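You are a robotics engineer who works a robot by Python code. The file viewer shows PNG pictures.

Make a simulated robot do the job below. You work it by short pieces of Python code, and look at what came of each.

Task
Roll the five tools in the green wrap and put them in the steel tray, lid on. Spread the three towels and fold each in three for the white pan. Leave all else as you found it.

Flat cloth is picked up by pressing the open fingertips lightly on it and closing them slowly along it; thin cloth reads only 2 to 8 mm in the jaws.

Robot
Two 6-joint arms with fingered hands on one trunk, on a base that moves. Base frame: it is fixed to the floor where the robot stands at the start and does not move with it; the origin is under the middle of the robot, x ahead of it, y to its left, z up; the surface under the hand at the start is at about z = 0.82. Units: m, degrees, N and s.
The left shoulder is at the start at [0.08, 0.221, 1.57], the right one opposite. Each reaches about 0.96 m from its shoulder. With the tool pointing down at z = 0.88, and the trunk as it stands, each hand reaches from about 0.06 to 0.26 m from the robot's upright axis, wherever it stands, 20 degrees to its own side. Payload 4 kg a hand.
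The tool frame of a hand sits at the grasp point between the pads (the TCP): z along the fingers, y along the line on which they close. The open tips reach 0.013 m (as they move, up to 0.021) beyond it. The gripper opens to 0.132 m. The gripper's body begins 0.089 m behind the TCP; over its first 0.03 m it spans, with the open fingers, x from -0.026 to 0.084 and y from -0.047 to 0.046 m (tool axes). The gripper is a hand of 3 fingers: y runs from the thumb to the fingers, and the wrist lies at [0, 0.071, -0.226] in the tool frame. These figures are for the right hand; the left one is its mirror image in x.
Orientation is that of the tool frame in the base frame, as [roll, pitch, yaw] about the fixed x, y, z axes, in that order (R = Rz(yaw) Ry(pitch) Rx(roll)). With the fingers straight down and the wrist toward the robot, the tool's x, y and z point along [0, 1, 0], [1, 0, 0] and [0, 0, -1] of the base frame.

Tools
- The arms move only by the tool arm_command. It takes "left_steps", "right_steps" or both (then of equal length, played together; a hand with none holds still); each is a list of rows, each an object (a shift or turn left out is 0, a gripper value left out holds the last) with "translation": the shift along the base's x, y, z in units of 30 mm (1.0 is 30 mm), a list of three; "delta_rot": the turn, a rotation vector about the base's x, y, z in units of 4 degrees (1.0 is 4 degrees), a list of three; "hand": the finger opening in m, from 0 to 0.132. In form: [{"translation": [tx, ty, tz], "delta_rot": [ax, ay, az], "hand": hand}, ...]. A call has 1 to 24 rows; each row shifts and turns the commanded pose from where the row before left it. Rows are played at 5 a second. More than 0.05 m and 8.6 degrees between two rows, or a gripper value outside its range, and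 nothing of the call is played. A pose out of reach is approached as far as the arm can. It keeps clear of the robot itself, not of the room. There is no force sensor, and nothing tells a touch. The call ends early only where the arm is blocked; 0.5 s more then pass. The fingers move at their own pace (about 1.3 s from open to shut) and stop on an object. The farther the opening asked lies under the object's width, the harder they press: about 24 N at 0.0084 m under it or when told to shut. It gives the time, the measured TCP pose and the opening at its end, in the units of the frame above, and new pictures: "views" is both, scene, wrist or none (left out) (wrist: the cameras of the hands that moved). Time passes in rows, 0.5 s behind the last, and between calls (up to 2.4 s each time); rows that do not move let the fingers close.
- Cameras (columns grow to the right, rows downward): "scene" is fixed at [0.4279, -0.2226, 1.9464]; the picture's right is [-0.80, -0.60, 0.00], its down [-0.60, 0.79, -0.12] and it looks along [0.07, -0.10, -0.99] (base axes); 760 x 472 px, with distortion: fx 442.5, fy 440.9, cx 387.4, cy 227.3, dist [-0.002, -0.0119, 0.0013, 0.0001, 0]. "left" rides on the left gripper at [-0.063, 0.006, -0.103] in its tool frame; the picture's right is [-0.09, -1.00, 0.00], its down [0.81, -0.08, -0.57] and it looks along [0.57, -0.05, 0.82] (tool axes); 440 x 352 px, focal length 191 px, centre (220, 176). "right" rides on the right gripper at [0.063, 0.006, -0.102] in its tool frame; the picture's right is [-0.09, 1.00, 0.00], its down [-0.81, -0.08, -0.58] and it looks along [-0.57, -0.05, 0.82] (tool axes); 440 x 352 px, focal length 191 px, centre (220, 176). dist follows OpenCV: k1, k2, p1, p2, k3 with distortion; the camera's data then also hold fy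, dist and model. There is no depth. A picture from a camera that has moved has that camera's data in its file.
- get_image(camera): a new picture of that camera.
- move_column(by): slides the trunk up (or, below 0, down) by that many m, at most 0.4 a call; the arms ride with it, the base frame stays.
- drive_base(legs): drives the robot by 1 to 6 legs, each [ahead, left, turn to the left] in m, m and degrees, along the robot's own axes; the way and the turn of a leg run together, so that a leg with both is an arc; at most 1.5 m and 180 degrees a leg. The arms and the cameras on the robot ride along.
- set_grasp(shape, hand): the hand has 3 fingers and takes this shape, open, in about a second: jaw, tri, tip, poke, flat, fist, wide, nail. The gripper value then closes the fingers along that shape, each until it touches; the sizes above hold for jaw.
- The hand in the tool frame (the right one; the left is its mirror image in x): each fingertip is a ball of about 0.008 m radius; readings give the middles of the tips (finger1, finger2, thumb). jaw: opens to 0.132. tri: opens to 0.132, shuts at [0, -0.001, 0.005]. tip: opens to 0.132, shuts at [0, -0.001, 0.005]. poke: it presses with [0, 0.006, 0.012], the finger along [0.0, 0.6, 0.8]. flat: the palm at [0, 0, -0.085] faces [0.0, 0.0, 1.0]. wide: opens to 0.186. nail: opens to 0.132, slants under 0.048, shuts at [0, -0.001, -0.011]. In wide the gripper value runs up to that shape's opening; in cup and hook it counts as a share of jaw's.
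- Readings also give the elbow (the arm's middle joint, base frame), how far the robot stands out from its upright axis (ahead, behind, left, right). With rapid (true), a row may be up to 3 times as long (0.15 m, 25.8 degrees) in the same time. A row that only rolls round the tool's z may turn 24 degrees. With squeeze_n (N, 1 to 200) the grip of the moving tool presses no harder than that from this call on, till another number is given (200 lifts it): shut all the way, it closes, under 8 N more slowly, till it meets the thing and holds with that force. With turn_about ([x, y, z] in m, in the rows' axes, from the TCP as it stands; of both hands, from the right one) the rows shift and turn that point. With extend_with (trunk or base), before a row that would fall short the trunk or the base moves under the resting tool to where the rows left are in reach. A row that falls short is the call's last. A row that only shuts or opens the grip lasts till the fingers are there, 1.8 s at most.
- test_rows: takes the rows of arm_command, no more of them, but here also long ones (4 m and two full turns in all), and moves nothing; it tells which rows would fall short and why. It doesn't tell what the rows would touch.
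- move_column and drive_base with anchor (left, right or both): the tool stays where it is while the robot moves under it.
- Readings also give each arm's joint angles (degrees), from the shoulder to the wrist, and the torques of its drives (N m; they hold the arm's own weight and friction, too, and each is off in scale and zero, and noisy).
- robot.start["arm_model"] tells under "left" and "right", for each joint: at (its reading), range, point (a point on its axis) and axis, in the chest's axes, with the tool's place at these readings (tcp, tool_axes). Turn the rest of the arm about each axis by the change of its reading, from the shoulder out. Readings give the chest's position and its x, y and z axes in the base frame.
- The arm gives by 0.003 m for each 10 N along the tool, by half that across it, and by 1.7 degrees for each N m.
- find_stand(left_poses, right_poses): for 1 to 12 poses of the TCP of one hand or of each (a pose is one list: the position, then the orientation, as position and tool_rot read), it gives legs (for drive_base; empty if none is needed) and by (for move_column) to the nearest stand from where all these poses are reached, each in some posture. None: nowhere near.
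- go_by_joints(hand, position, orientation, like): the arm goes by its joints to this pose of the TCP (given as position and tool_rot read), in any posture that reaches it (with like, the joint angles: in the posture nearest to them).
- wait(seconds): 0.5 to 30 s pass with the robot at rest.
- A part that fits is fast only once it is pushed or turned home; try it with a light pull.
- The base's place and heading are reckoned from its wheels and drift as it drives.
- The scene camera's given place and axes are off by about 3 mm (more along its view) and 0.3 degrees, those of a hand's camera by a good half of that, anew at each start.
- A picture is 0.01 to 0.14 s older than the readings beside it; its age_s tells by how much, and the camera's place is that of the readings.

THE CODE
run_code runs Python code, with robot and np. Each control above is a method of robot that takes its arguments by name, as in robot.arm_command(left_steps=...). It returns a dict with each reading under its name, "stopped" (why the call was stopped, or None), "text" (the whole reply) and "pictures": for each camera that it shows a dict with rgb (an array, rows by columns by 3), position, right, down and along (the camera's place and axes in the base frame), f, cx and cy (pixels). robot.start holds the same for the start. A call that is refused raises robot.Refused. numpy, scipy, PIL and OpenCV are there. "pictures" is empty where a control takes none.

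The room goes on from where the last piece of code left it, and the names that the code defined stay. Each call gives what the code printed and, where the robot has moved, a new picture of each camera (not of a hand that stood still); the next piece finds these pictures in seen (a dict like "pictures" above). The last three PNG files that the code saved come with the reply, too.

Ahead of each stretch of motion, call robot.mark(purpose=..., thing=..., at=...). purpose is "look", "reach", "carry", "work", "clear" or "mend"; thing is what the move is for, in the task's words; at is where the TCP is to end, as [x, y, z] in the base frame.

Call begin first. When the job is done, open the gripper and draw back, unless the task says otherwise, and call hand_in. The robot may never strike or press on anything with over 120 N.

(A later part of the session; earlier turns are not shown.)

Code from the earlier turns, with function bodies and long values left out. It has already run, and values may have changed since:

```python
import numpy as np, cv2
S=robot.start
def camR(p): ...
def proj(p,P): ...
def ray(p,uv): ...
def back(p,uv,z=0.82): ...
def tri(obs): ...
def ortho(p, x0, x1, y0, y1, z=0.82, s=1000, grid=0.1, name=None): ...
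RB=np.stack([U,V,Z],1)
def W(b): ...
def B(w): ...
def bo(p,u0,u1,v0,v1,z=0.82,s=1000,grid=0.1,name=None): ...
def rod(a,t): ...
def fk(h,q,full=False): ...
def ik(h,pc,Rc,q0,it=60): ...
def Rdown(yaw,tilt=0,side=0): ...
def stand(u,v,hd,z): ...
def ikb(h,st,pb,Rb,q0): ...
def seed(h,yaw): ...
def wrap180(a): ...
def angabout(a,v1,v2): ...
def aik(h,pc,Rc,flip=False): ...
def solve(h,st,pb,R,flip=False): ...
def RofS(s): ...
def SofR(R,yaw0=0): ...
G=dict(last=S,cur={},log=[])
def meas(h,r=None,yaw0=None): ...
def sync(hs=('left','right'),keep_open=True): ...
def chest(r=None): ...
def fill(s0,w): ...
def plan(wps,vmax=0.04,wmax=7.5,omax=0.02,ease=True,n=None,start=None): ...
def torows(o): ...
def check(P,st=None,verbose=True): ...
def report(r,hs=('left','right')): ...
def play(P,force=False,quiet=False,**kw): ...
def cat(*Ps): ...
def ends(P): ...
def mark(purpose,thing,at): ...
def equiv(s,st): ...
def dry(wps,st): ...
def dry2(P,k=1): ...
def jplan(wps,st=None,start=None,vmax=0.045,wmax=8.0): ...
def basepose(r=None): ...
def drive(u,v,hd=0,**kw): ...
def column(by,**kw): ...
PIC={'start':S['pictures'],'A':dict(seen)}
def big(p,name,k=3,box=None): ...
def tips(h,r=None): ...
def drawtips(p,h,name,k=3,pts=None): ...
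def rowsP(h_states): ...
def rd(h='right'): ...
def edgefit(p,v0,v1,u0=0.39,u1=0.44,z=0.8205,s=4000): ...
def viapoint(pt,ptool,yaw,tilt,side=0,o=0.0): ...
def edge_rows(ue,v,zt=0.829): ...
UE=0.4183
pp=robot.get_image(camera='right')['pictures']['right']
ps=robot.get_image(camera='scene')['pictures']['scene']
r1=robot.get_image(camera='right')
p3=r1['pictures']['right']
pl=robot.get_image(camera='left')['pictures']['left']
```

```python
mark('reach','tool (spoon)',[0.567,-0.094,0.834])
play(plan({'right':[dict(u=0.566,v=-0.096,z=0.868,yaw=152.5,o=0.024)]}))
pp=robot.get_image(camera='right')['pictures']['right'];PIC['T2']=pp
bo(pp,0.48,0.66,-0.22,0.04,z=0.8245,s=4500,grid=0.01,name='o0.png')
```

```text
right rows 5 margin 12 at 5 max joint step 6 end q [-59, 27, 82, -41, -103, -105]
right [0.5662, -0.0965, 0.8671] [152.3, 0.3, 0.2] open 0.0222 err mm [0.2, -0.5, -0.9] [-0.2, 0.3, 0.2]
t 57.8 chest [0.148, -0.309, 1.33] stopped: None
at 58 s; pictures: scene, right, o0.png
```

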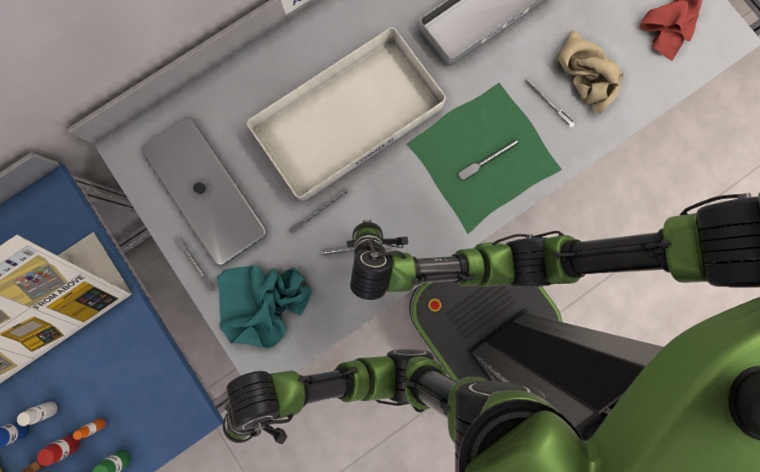

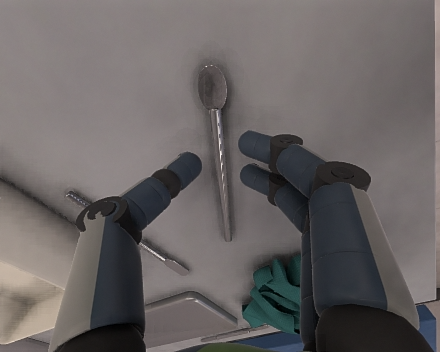

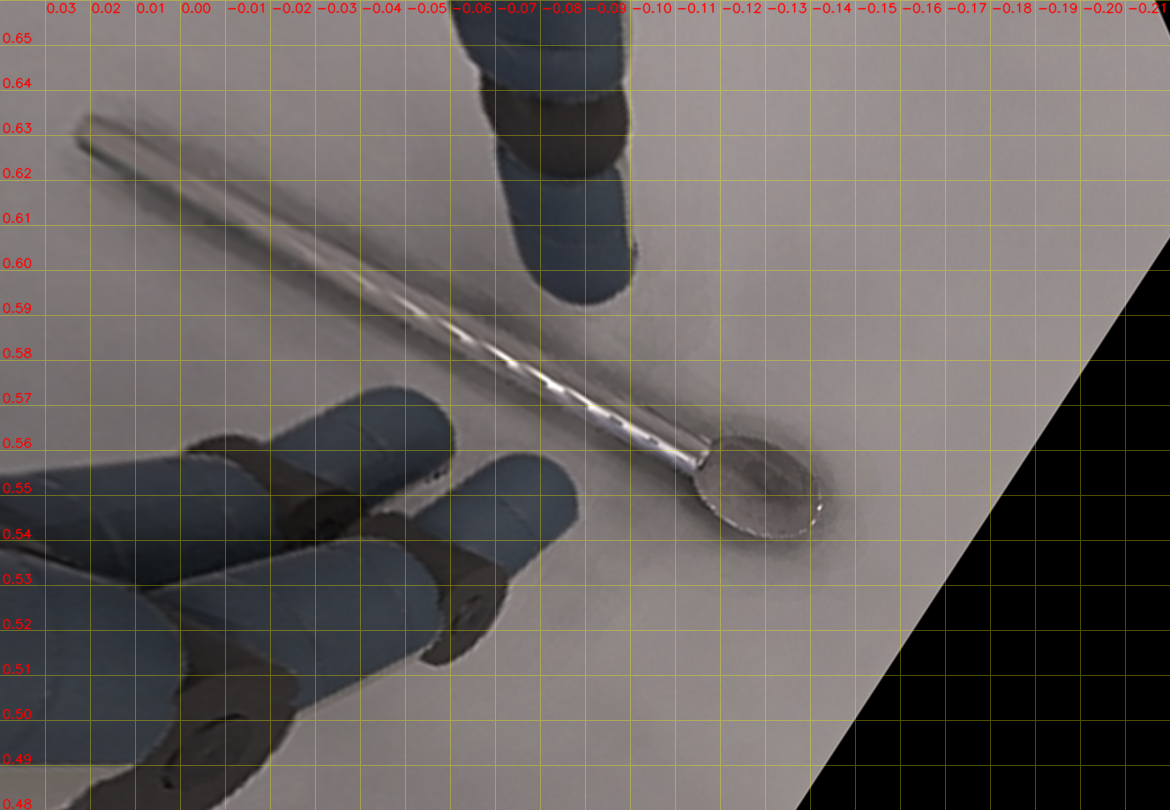

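```python
def edge_set(v,ue=None):
    d=(ue or UE)-0.4183
    return [[0.4215+d,v,0.8355,180,5,0,0.012],[0.419+d,v,0.834,180,13,0,0.012],[0.4175+d,v,0.8315,180,20,0,0.012],[0.4175+d,v,0.8275,180,20,0,0.012]]
mark('reach','tool (spoon)',[0.590,-0.056,0.834])
P=plan({'right':[dict(u=0.589,v=-0.057,z=0.85,yaw=152.1,o=0.02),dict(z=0.834)]},vmax=[0.03,0.012])
P=cat(P,{'right':np.array([P['right'][-1]]+[fill(P['right'][-1],dict(o=0))]*2)})
play(P,quiet=True,squeeze_n=4);rd()
mark('work','tool (spoon)',[0.4175,-0.17,0.8275])
P=plan({'right':[dict(u=0.47,v=-0.15,yaw=178),dict(u=0.440,v=-0.17,yaw=180),dict(u=0.4255)]},vmax=[0.028,0.02,0.008])
print(dry2(P))
play(P,quiet=True);rd()
play(rowsP({'right':edge_set(-0.17)}),quiet=True,squeeze_n=12);rd();print(np.round(tips('right'),4))
pp=robot.get_image(camera='right')['pictures']['right']
big(pp,'r0.png',6,(130,90,320,260))
```

```text
right t 60.0 tcp [ 0.5899 -0.0576  0.8356] err [ 0.9 -0.6  1.6] open 0.0024 tips z [0.8294 0.8307 0.8312] y [0.0086, 0.0081, -0.0108] tq 13.2 5.36
every row is in reach
right t 62.6 tcp [ 0.4253 -0.1698  0.8342] err [-0.2  0.2  0.2] open 0.003 tips z [0.8285 0.8293 0.8306] y [0.0081, 0.0081, -0.01] tq 6.17 5.6
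right t 63.9 tcp [ 0.4167 -0.17    0.8281] err [-0.8 -0.   0.6] open 0.0113 tips z [0.8183 0.8197 0.8299] y [0.0124, 0.0129, -0.0153] tq 5.89 6.75
[[ 0.407  -0.182   0.8183]
 [ 0.4061 -0.1574  0.8197]
 [ 0.4323 -0.1706  0.8299]]
at 64 s; pictures: scene, right, r0.png
```

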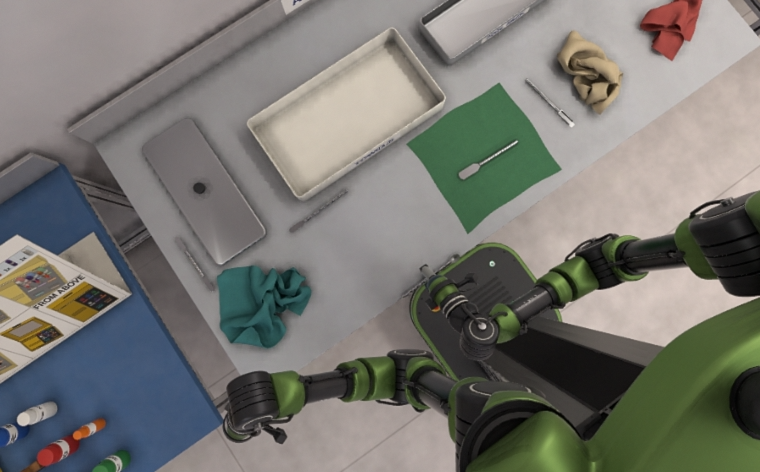

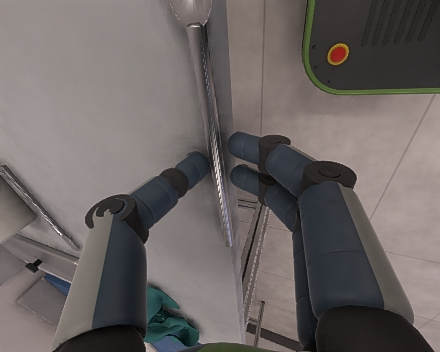

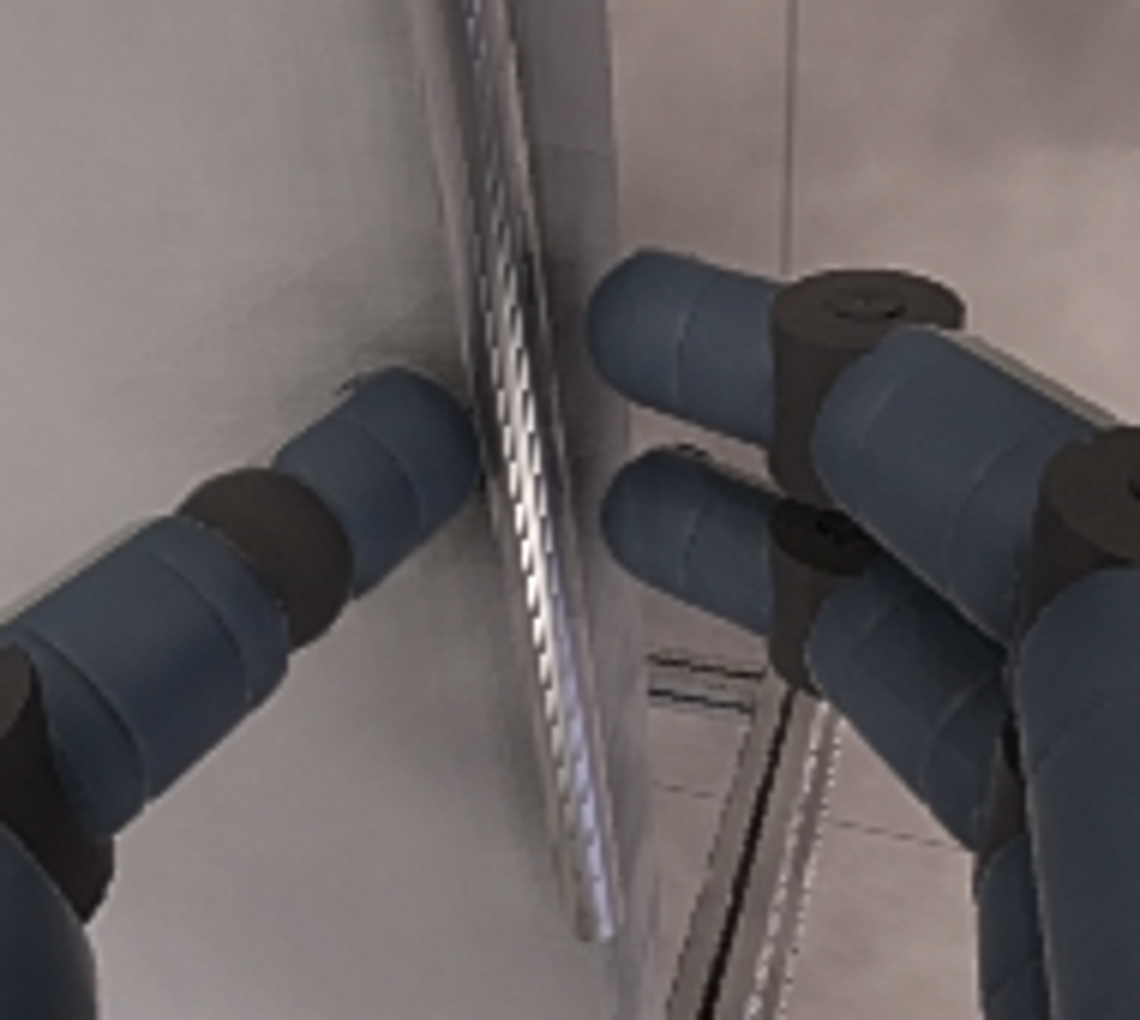

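```python
def edge_lift():
    play(rowsP({'right':[dict(o=0.0),{}]}),quiet=True,squeeze_n=12);rd()
    ft=G['last']['right_fingertips']; assert (ft[0][1]+ft[1][1])/2-ft[2][1]>0.017
def carry_to_wrap(u,v,thing):
    mark('carry',thing,[u,v,0.8415])
    P1=rowsP({'right':[dict(dz=0.006),dict(dz=0.008,du=0.003),dict(dz=0.007,du=0.014)]})
    s=P1['right'][-1]
    P2=plan({'right':[dict(u=0.50,v=(s[1]+v)/2+0.04,z=0.868,tilt=18),dict(u=u-0.003,v=v+0.025,z=0.862,tilt=17),dict(u=u,v=v,z=0.8415,tilt=17)]},vmax=[0.038,0.038,0.018],start=ends(P1))
    play(cat(P1,P2),quiet=True);rd()
edge_lift()
carry_to_wrap(0.566,-0.468,'tool (spoon)')
```

```text
right t 65.1 tcp [ 0.4178 -0.1694  0.8291] err [0.3 0.6 1.6] open 0.0047 tips z [0.8215 0.8206 0.8286] y [0.0089, 0.0091, -0.012] tq 6.25 6.04
right t 68.5 tcp [ 0.5661 -0.4672  0.8407] err [ 0.1  0.8 -0.8] open 0.0047 tips z [0.8334 0.8324 0.8396] y [0.0089, 0.0097, -0.012] tq 0.76 7.49
at 69 s; pictures: scene, right
```

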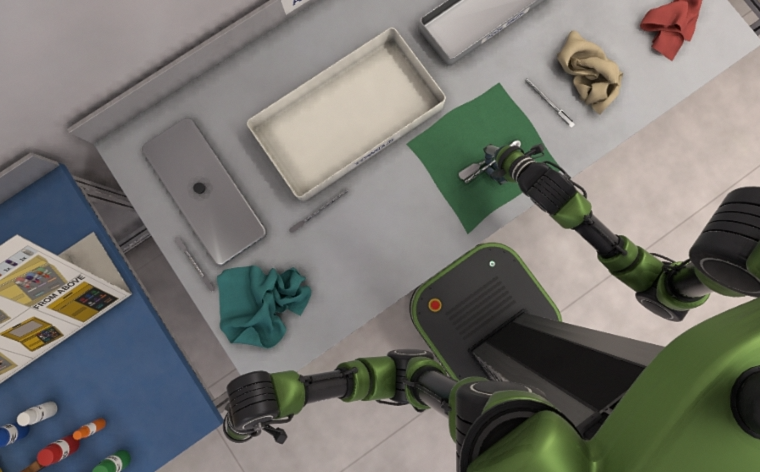

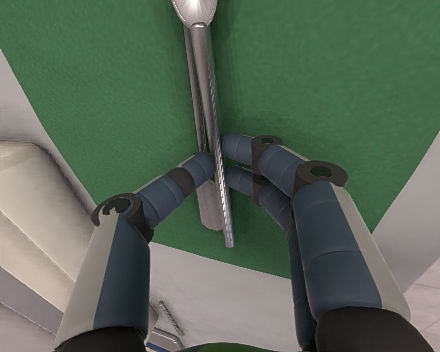

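```python
mark('clear','tool (spoon)',[0.567,-0.46,0.88])
play(rowsP({'right':[dict(o=0.015),dict(dz=0.012),dict(dz=0.025,dv=0.008)]}),quiet=True)
pp=robot.get_image(camera='right')['pictures']['right']
m=meas('right');Rw=RB@RofS(m);tw=W(m[:3])
def intool(p,uv,x):
    o=Rw.T@(p['position']-tw); d=Rw.T@ray(p,uv)[0]; return np.round(o+d*(x-o[0])/d[0],4)
for nm,uv,x in [('thumb knuckle',(112,207),0.009),('thumb knuckle out',(84,222),0.009),('thumb prox out',(88,240),0.005),('thumb prox out2',(55,320),0.005),('thumb dist joint',(172,183),0.006),('f knuckle',(333,173),0.022),('f knuckle out',(361,180),0.022),('f dist',(281,139),0.02)]:
    print(nm,intool(pp,uv,x))
big(pp,'r0.png')
```

```text
thumb knuckle [ 0.009  -0.0455 -0.0426]
thumb knuckle out [ 0.009  -0.0533 -0.0502]
thumb prox out [ 0.005  -0.0504 -0.0559]
thumb prox out2 [ 0.005  -0.0445 -0.0818]
thumb dist joint [ 0.006  -0.0239 -0.0245]
f knuckle [ 0.022   0.0405 -0.0482]
f knuckle out [ 0.022   0.0468 -0.0531]
f dist [ 0.02    0.0321 -0.0142]
at 70 s; pictures: scene, right, r0.png
```

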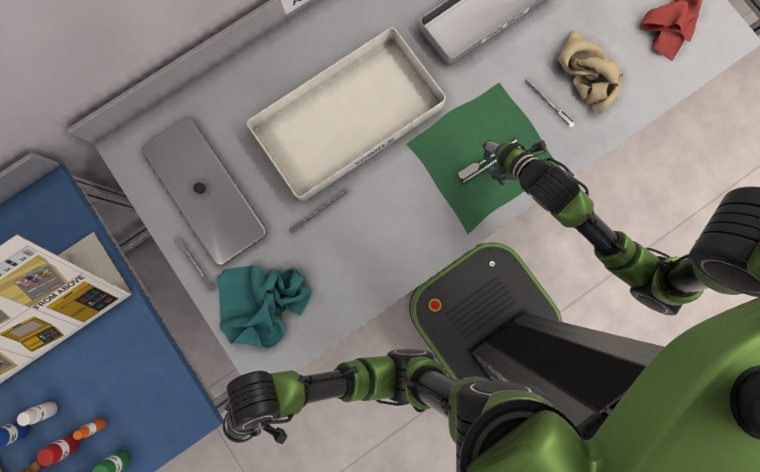

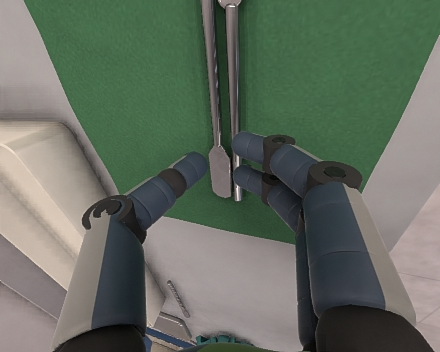

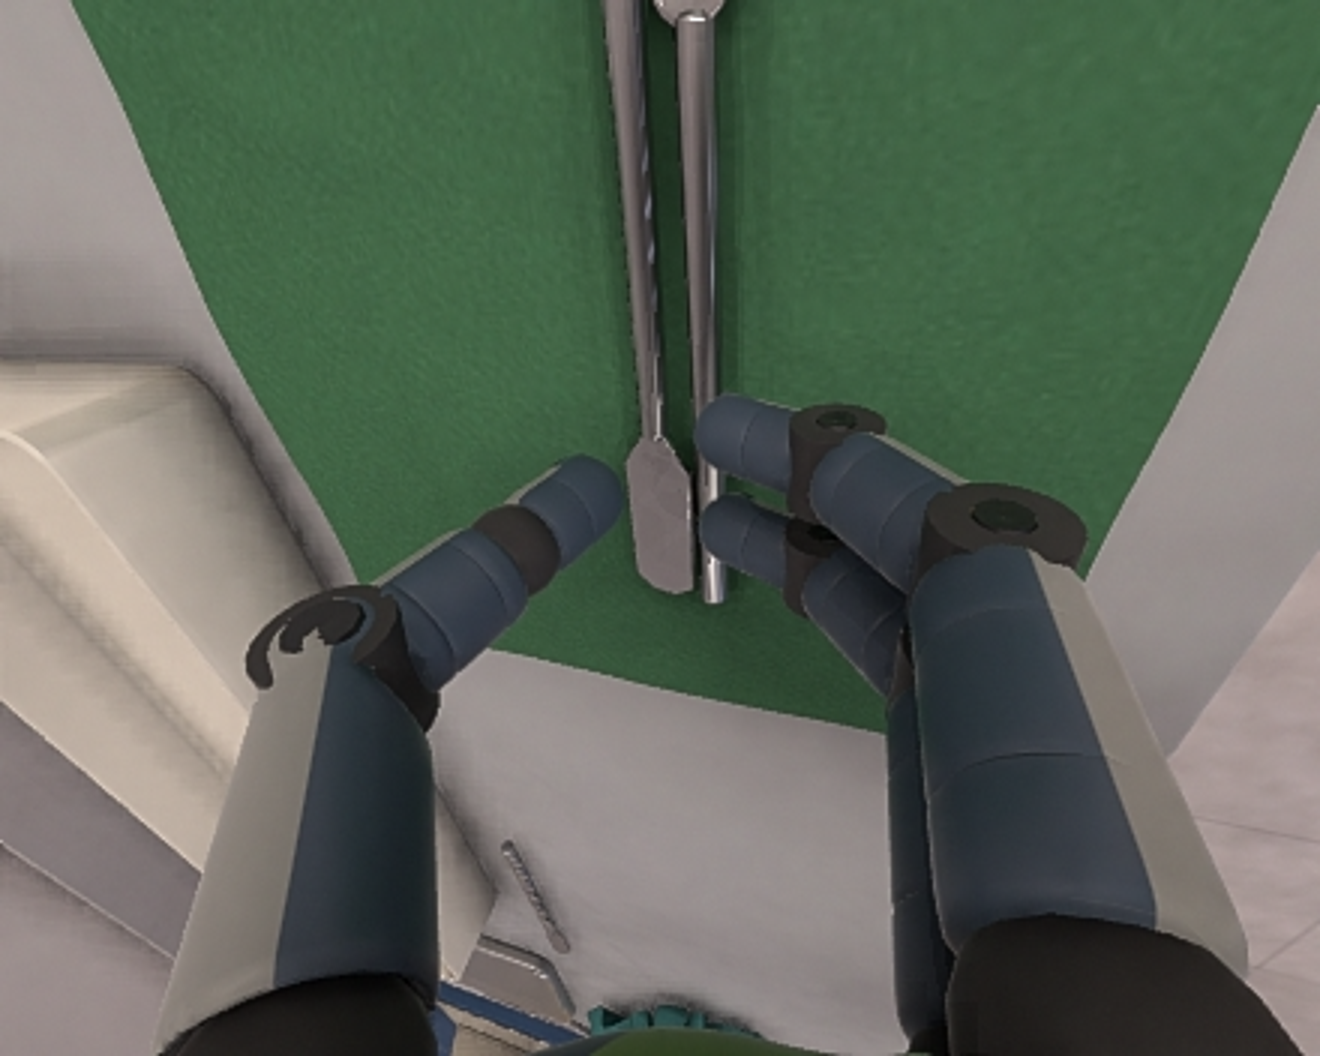

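```python
mark('reach','tool (narrow spatula)',[0.719,-0.05,0.838])
P=plan({'right':[dict(u=0.63,v=-0.25,z=0.895,tilt=16,o=0.014),dict(u=0.712,v=-0.055,z=0.866,tilt=15,yaw=181)]},vmax=0.042)
play(P)
pp=robot.get_image(camera='right')['pictures']['right'];PIC['T1']=pp
bo(pp,0.66,0.79,-0.15,0.08,z=0.8245,s=4500,grid=0.01,name='o0.png')
```

```text
right rows 12 margin 11 at 0 max joint step 11 end q [-52, 36, 63, -45, -66, -122]
right [0.7109, -0.0566, 0.8675] [180.8, 15.2, 0.1] open 0.0146 err mm [-1.1, -1.6, 1.5] [-0.2, 0.2, 0.1]
t 73.3 chest [0.148, -0.308, 1.33] stopped: None
at 73 s; pictures: scene, right, o0.png
```

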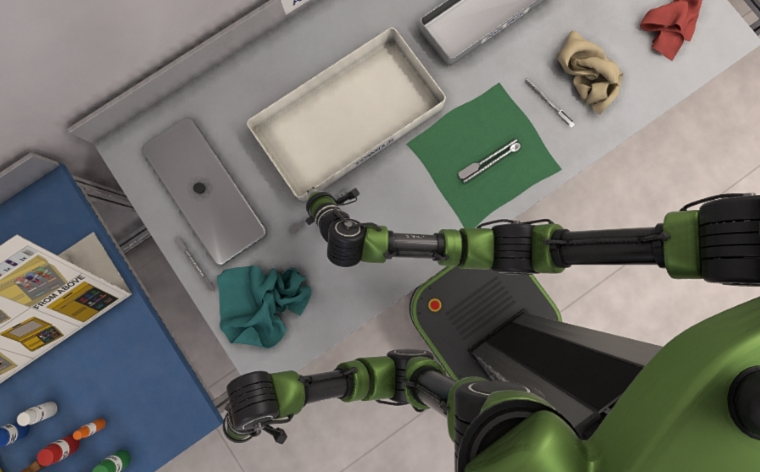

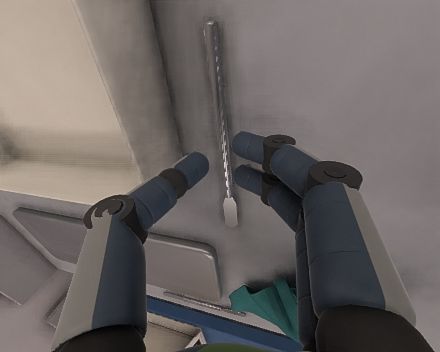

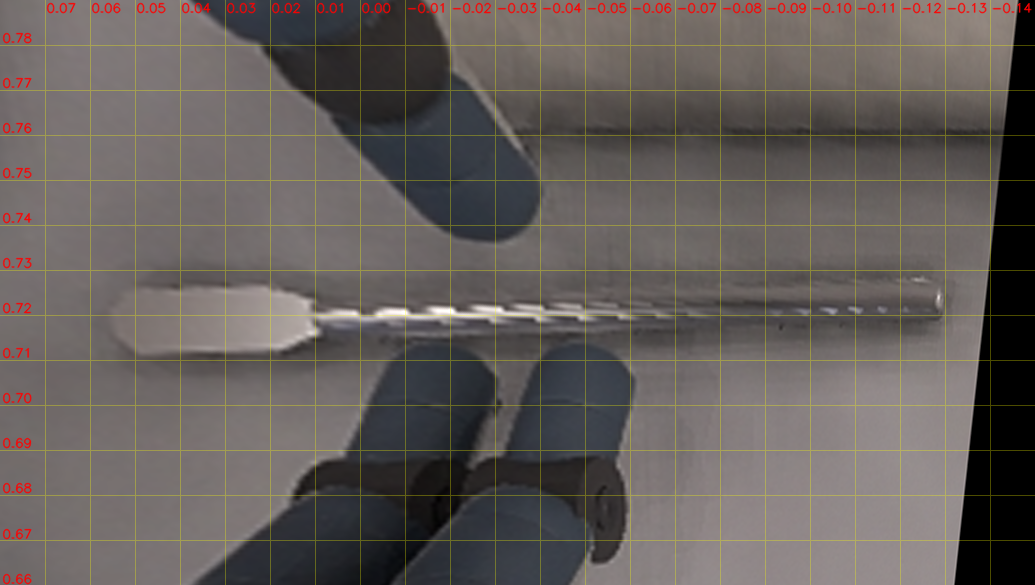

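```python
P=plan({'right':[dict(u=0.718,v=-0.05,z=0.848,tilt=14,yaw=181.3,o=0.012),dict(z=0.8368)]},vmax=[0.02,0.01])
P=cat(P,{'right':np.array([P['right'][-1]]+[fill(P['right'][-1],dict(o=0.003))]*1)})
play(P,quiet=True,squeeze_n=4);rd();print(np.round(tips('right'),4))
mark('work','tool (narrow spatula)',[0.4175,-0.17,0.8275])
play(rowsP({'right':[dict(u=0.711,tilt=12,z=0.8363),dict(u=0.70,tilt=6,z=0.8352),dict(u=0.685,tilt=0,z=0.834,v=-0.053),dict(u=0.665,v=-0.06,o=0)]}),quiet=True);rd()
```

```text
right t 75.6 tcp [ 0.7177 -0.0506  0.8356] err [-0.3 -0.6 -1.2] open 0.0041 tips z [0.8295 0.8287 0.8348] y [0.0088, 0.0069, -0.009] tq 16.22 7.47
[[ 0.7104 -0.0629  0.8295]
 [ 0.712  -0.0388  0.8287]
 [ 0.7271 -0.0504  0.8348]]
right t 77.1 tcp [ 0.6651 -0.0594  0.8393] err [0.1 0.6 5.3] open 0.0 tips z [0.8354 0.8348 0.8365] y [0.0049, 0.0038, -0.0066] tq 10.89 4.0
at 77 s; pictures: scene, right
```

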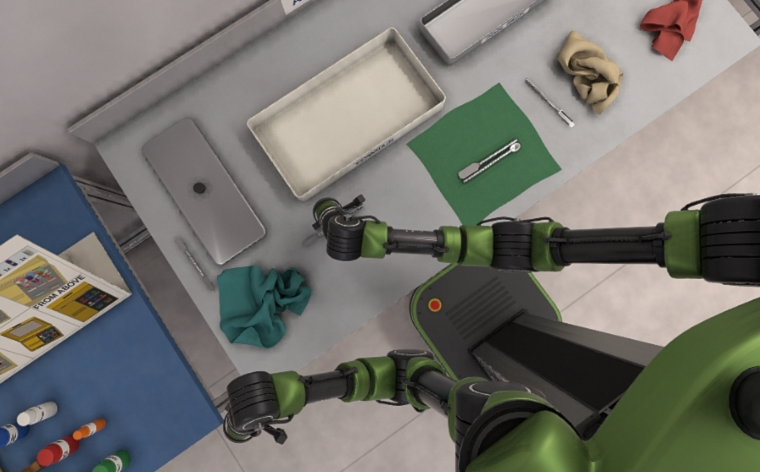

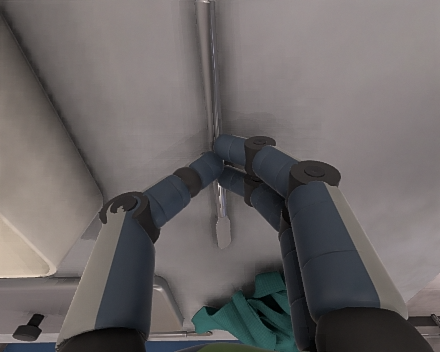

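```python
play(rowsP({'right':[dict(z=0.8405,o=0.016),dict(z=0.837),dict(z=0.834)]}),quiet=True,squeeze_n=12);rd()
P0=rowsP({'right':[dict(o=0.0),{}]})
P=cat(P0,plan({'right':[dict(u=0.48,v=-0.155,yaw=180),dict(u=0.440,v=-0.17,yaw=180),dict(u=0.4255)]},vmax=[0.03,0.02,0.008],start=ends(P0)))
play(P,quiet=True,squeeze_n=4);rd()
play(rowsP({'right':edge_set(-0.17)}),quiet=True,squeeze_n=12);rd();print(np.round(tips('right'),4))
```

```text
right t 78.3 tcp [ 0.6646 -0.0597  0.8342] err [-0.4  0.3  0.2] open 0.019 tips z [0.829  0.8294 0.8301] y [0.0154, 0.0149, -0.0205] tq 14.21 6.57
right t 82.5 tcp [ 0.4251 -0.1699  0.8348] err [-0.4  0.1  0.8] open 0.0066 tips z [0.8293 0.8307 0.8313] y [0.0065, 0.0071, -0.0125] tq 7.27 5.51
right t 84.0 tcp [ 0.4172 -0.1702  0.8272] err [-0.3 -0.2 -0.3] open 0.0136 tips z [0.8191 0.8202 0.8299] y [0.0094, 0.0092, -0.0149] tq 6.65 6.7
[[ 0.4101 -0.1822  0.8191]
 [ 0.41   -0.1589  0.8202]
 [ 0.432  -0.1706  0.8299]]
at 84 s; pictures: scene, right
```

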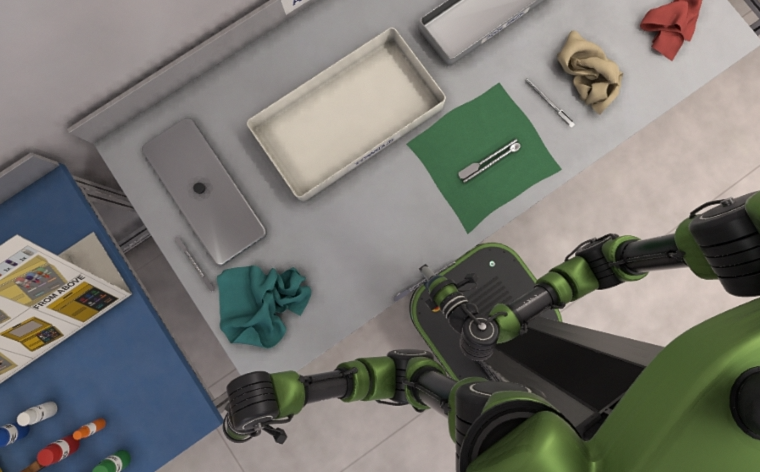

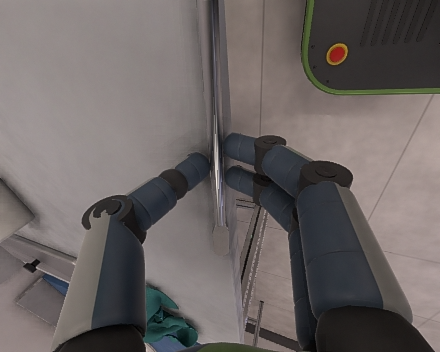

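```python
edge_lift()
carry_to_wrap(0.553,-0.482,'tool (narrow spatula)')
ft=G['last']['right_fingertips']; assert (ft[0][1]+ft[1][1])/2-ft[2][1]>0.017
mark('clear','tool (narrow spatula)',[0.553,-0.485,0.88])
play(rowsP({'right':[dict(o=0.015),dict(dz=0.012),dict(dz=0.025)]}),quiet=True)
pp=robot.get_image(camera='right')['pictures']['right']
bo(pp,0.44,0.76,-0.6,-0.28,z=0.827,s=3200,grid=0.02,name='o0.png')
bo(PIC['A']['right'],0.48,0.74,-0.78,-0.62,z=0.8245,s=3500,grid=0.02,name='o1.png')
```

```text
right t 85.4 tcp [ 0.4175 -0.1701  0.8272] err [-0.  -0.1 -0.3] open 0.0082 tips z [0.8201 0.8213 0.8299] y [0.0068, 0.0059, -0.0149] tq 6.58 6.95
right t 88.9 tcp [ 0.5529 -0.4821  0.842 ] err [-0.1 -0.1  0.5] open 0.0082 tips z [0.8351 0.8362 0.844 ] y [0.0068, 0.0059, -0.0149] tq 0.47 7.91
at 91 s; pictures: scene, right, o0.png, o1.png
```

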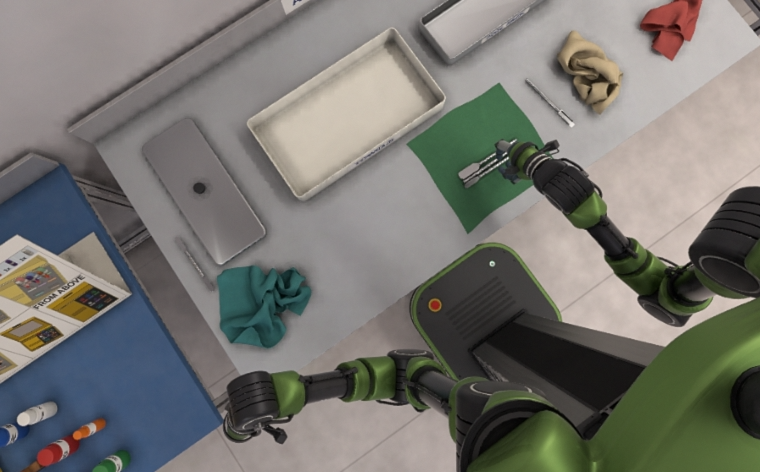

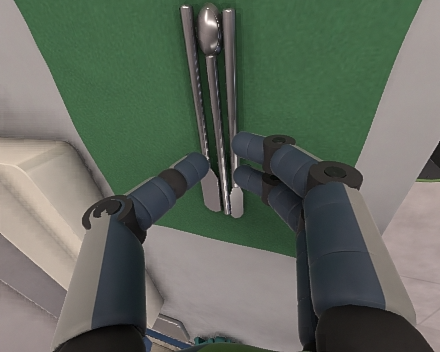

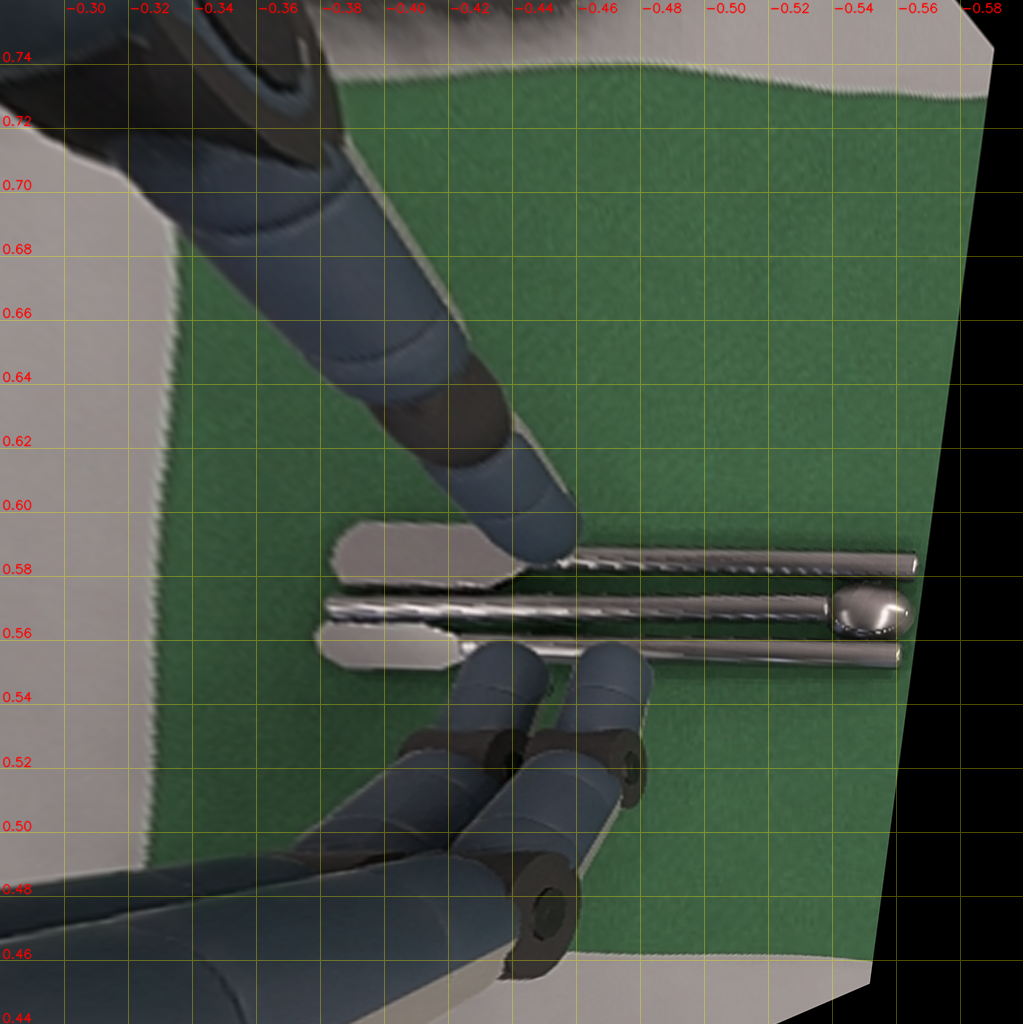

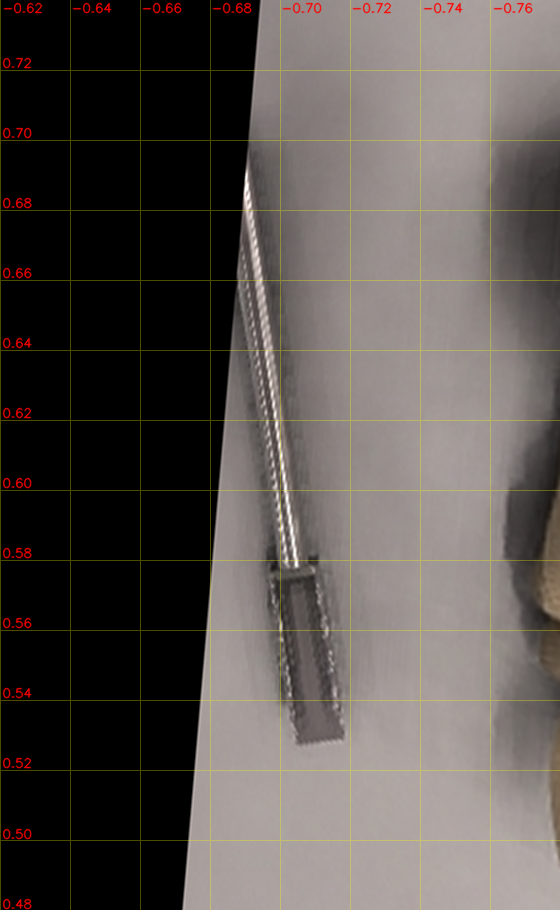

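```python
mark('reach','tool (double spatula)',[0.788,0.297,0.875])
G['last']=robot.set_grasp(shape='jaw',hand='left'); G['cur']['left'][6]=0.132
P=plan({'left':[dict(u=0.6,v=0.22,z=0.93,yaw=-82,o=0.04),dict(u=0.785,v=0.165,z=0.878,yaw=-90,tilt=0,side=0,o=0.022)],
        'right':[dict(u=0.61,v=-0.455,z=0.9,yaw=140,tilt=8),dict(u=0.68,v=-0.432,z=0.9,yaw=98,tilt=0,o=0.022)]})
print(dry2(P));play(P)
drive(0.147,-0.18,0.4)
pp=robot.get_image(camera='left')['pictures']['left'];PIC['T4']=pp
bo(pp,0.68,0.92,0.23,0.40,z=0.8245,s=4500,grid=0.01,name='o0.png');print(G['cur']['left'])
drawtips(pp,'left','l0.png')
```

```text
right hand would fall short: row 12, 13 (row 12: joint 5 at its end (1 is at the shoulder); short by 0.012 m and 7.0 degrees; the last pose is in reach with the trunk moved by 0.05 m; with extend_with the robot looks for a place from which the rows are in reach)
left rows 13 margin 9 at 2 max joint step 8 end q [17, 36, 69, -38, -91, -113]
right rows 13 margin -5 at 13 max joint step 8 end q [-20, 19, 100, -46, -120, -101]
Traceback (most recent call last):
  File "code42", line 6, in <module>
    print(dry2(P));play(P)
                   ~~~~^^^
  File "code7", line 71, in play
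    if check(P,verbose=not quiet)<-1 and not force: raise RuntimeError('model says out of reach')
                                                    ^^^^^^^^^^^^^^^^^^^^^^^^^^^^^^^^^^^^^^^^^^^^^
RuntimeError: model says out of reach
at 92 s; pictures: scene, left
```

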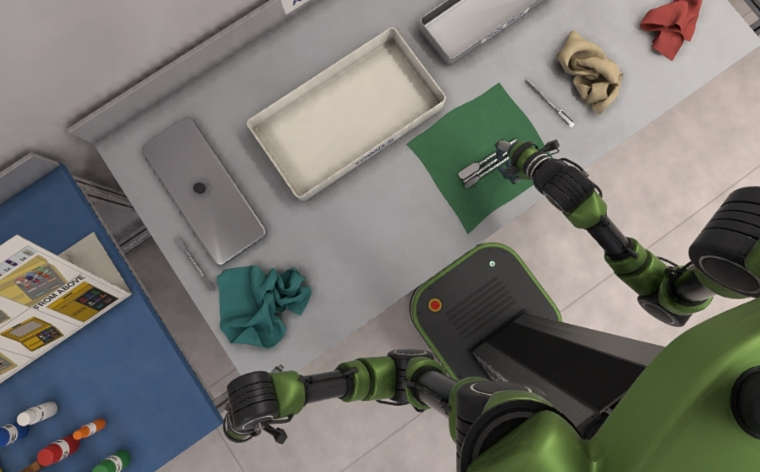

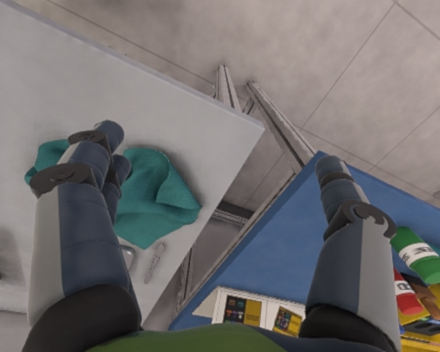

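```python
P=plan({'left':[dict(u=0.6,v=0.22,z=0.93,yaw=-82,o=0.04),dict(u=0.785,v=0.165,z=0.878,yaw=-90,tilt=0,side=0,o=0.022)],
        'right':[dict(u=0.61,v=-0.455,z=0.89,yaw=148,tilt=8),dict(u=0.68,v=-0.432,z=0.89,yaw=118,tilt=0,o=0.022)]})
print(dry2(P));play(P)
drive(0.147,-0.18,0.4)
pp=robot.get_image(camera='left')['pictures']['left'];PIC['T4']=pp
bo(pp,0.68,0.92,0.23,0.40,z=0.8245,s=4500,grid=0.01,name='o0.png');print(G['cur']['left'])
drawtips(pp,'left','l0.png')
```

```text
every row is in reach
left rows 11 margin 9 at 2 max joint step 9 end q [17, 36, 69, -38, -91, -113]
right rows 11 margin 7 at 11 max joint step 8 end q [-20, 15, 104, -42, -108, -115]
left [0.7871, 0.1648, 0.8762] [-89.8, -0.3, -0.1] open 0.0213 err mm [2.1, -0.2, -1.8] [0.2, -0.3, -0.1]
right [0.6797, -0.4323, 0.8896] [117.9, 0.2, 0.1] open 0.0226 err mm [-0.3, -0.3, -0.4] [-0.1, 0.2, 0.1]
t 94.7 chest [0.15, -0.312, 1.33] stopped: None
base [ 0.145 -0.183  0.591] stopped None t 96.6
[  0.78754761   0.29826281   0.8748     -89.90882569  -0.29999954  -0.10000137   0.022     ]
at 97 s; pictures: scene, right, left, o0.png, l0.png
```

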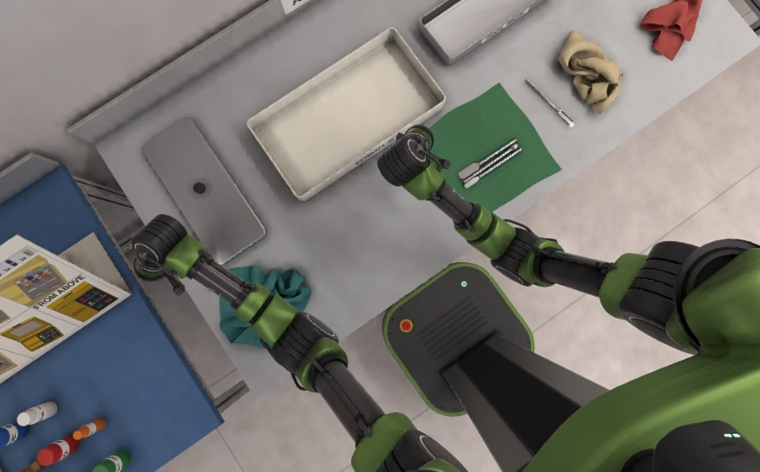

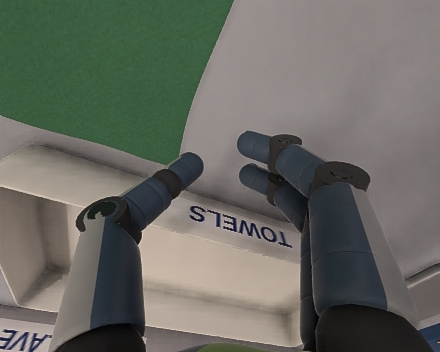

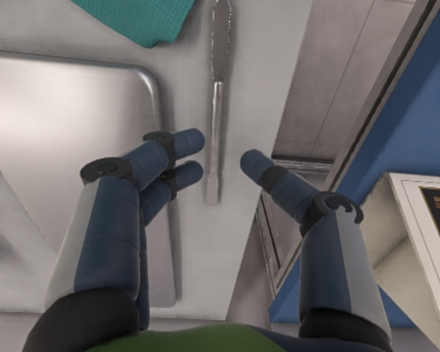

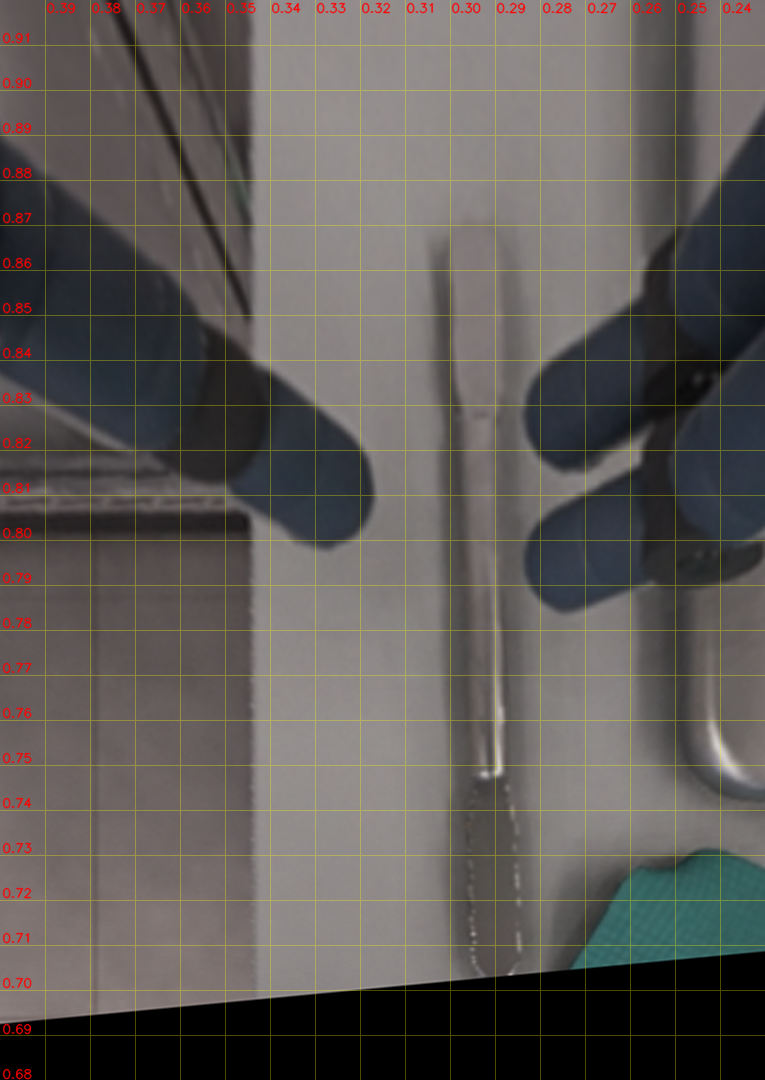

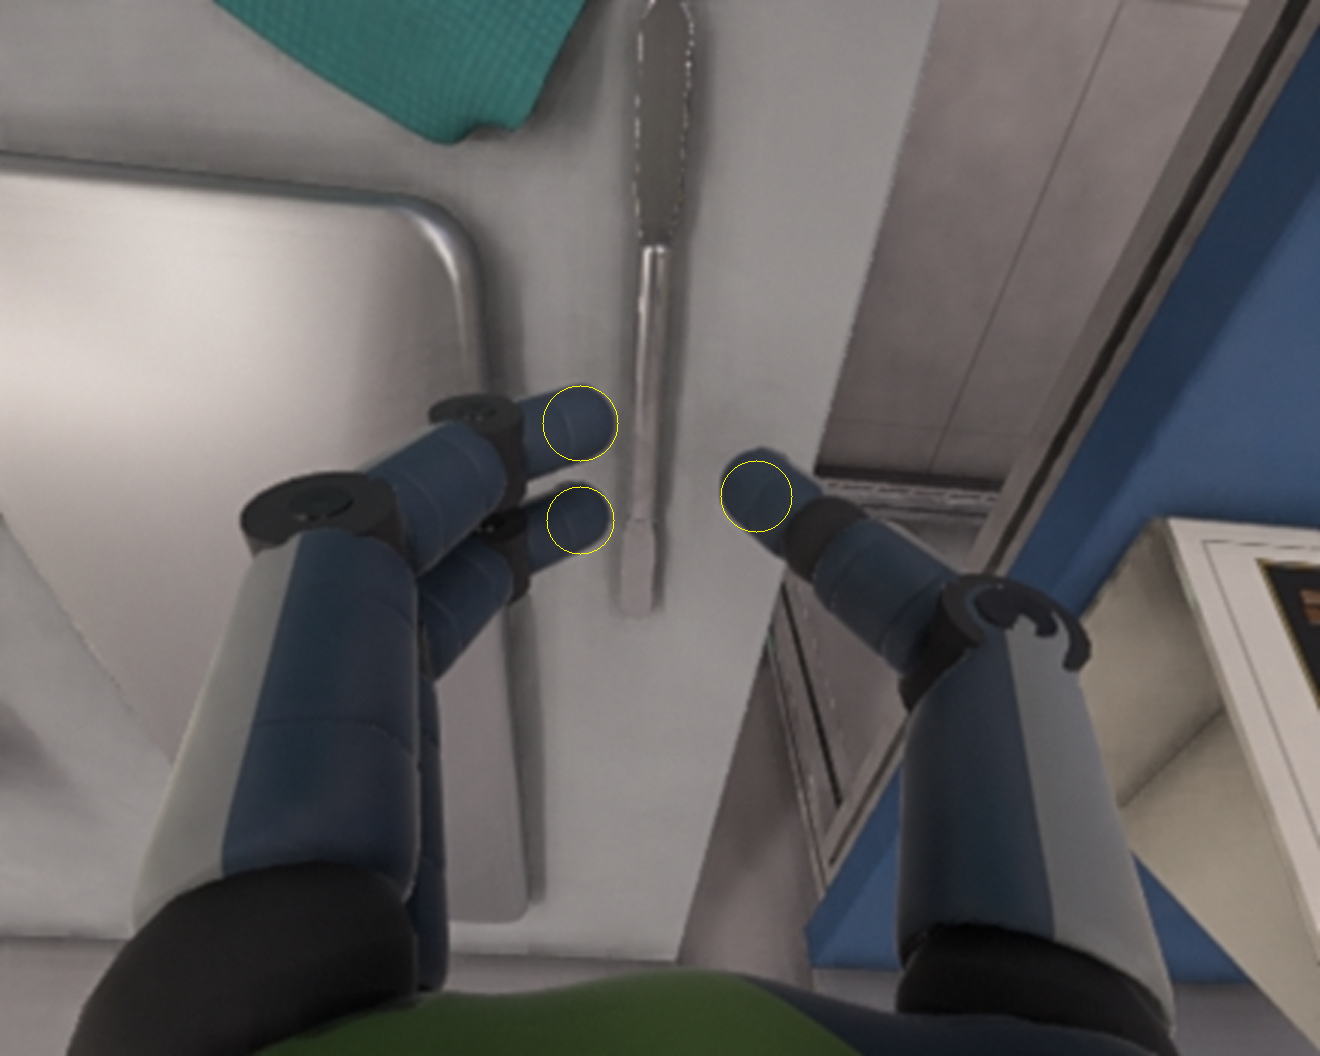

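```python
X,e=tri([(S['pictures']['scene'],(131,294.5)),(pp,(388,174))]);print(np.round(B(X),3),e)
VE=0.3448
def edge_setL(u):
    return [[u,VE-0.0032,0.8355,-89.7,-5,0,0.012],[u,VE-0.0007,0.834,-89.7,-13,0,0.012],[u,VE+0.0008,0.8315,-89.7,-20,0,0.012],[u,VE+0.0008,0.8275,-89.7,-20,0,0.012]]
P=rowsP({'left':[[0.788,0.2925,0.834,-88.5,0,0,0.02],[0.775,VE-0.0072,0.834,-89.7,0,0,0]]+edge_setL(0.775)})
check(P);print(dry2(P))
for s in P['left'][-2:]:
    R=RofS(s);print(np.round(s[:3]+R@[0,-0.0145,0.0043],4),np.round(s[:3]+R@[0,0.0135,0.005],4))
```

```text
[0.821 0.477 0.811] [array([0. , 0.2]), array([-0.5,  0.5])]
left rows 6 margin 25 at 0 max joint step 8 end q [29, 45, 48, -18, -83, -118]
every row is in reach
[0.7749 0.3578 0.8225] [0.7751 0.3312 0.8314]
[0.7749 0.3578 0.8185] [0.7751 0.3312 0.8274]
at 97 s; pictures: scene
```

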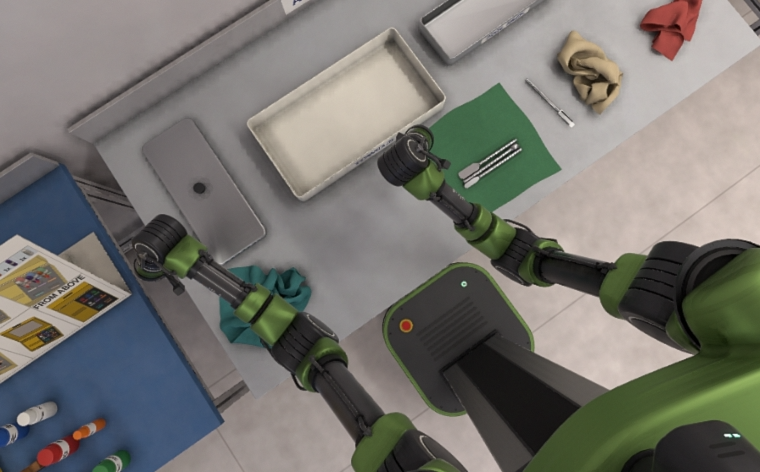

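```python
mark('reach','tool (double spatula)',[0.788,0.2925,0.834])
P=plan({'left':[[0.788,0.2925,0.85,-88.5,0,0,0.02],dict(z=0.8338)]},vmax=[0.03,0.012])
P=cat(P,{'left':np.array([P['left'][-1]]+[fill(P['left'][-1],dict(o=0))]*2)})
play(P,quiet=True,squeeze_n=4);rd('left')
mark('work','tool (double spatula)',[0.78,VE+0.0008,0.8285])
play(plan({'left':[dict(u=0.782,v=0.323,yaw=-89.7),dict(u=0.78,v=VE-0.0085)]},vmax=[0.015,0.008]),quiet=True);rd('left')
pp=robot.get_image(camera='left')['pictures']['left']
bo(pp,0.70,0.88,0.29,0.38,z=0.8225,s=5500,grid=0.01,name='o0.png');print(np.round(tips('left'),4))
```

```text
left t 99.0 tcp [0.7869 0.2905 0.8349] err [-1.1 -2.   1.1] open 0.0012 tips z [0.8287 0.8283 0.8308] y [0.0089, 0.0103, -0.0088] tq 19.54 6.38
left t 100.7 tcp [0.7803 0.3347 0.8371] err [ 0.3 -1.6  3.3] open 0.0001 tips z [0.8334 0.8325 0.8341] y [0.0079, 0.0072, -0.007] tq 17.82 4.6
[[0.7681 0.3268 0.8334]
 [0.7925 0.3276 0.8325]
 [0.7808 0.3417 0.8341]]
at 101 s; pictures: scene, left, o0.png
```

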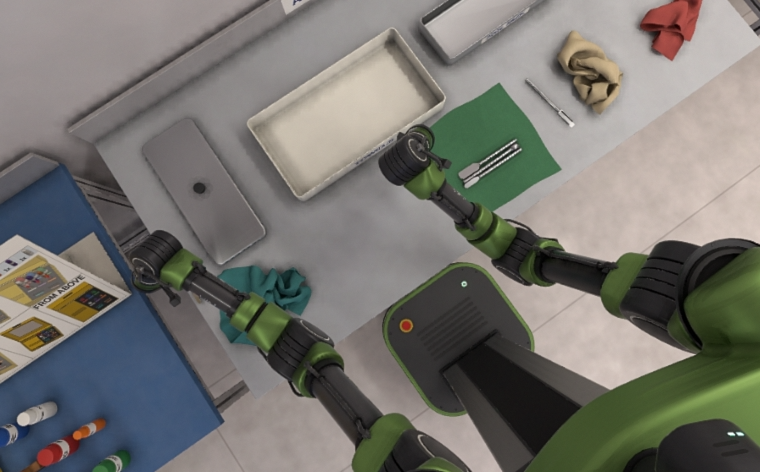

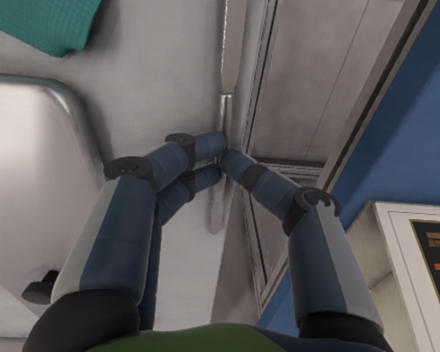

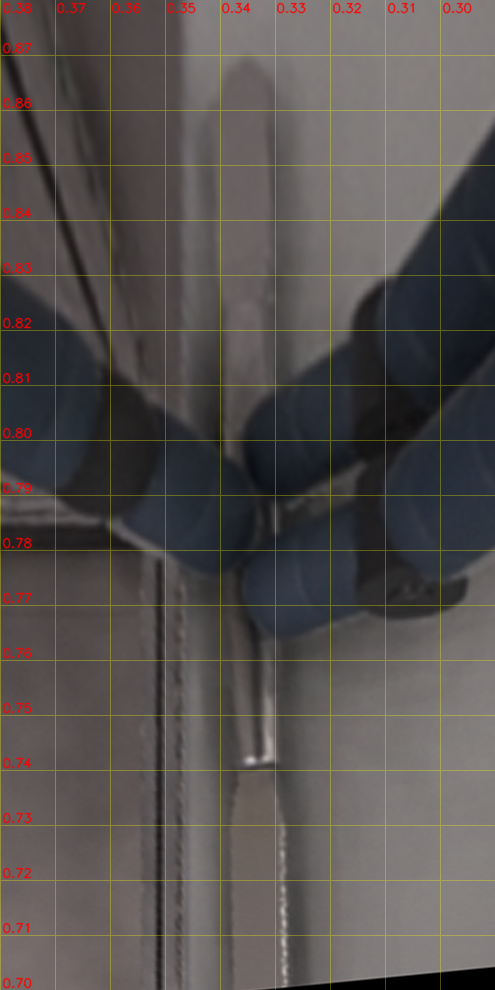

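```python
G['cur']['left'][1]-=0.0014
rows=[dict(z=0.8385,o=0.016,v=0.336),dict(z=0.836,tilt=-5,v=0.338),dict(z=0.8325,tilt=-12,v=0.341),dict(z=0.8298,tilt=-18,v=0.344,o=0.0125),dict(z=0.8285,tilt=-20,v=0.3465)]
play(rowsP({'left':rows}),quiet=True,squeeze_n=12);rd('left');print(np.round(tips('left'),4))
pp=robot.get_image(camera='left')['pictures']['left']
big(pp,'l0.png',6,(130,70,320,260))
```

```text
left t 102.2 tcp [0.7796 0.3467 0.8309] err [-0.4  0.2  2.4] open 0.012 tips z [0.8308 0.8311 0.8222] y [0.0144, 0.0145, -0.015] tq 21.67 6.6
[[0.7678 0.3313 0.8308]
 [0.7921 0.3315 0.8311]
 [0.7802 0.3595 0.8222]]
at 102 s; pictures: scene, left, l0.png
```

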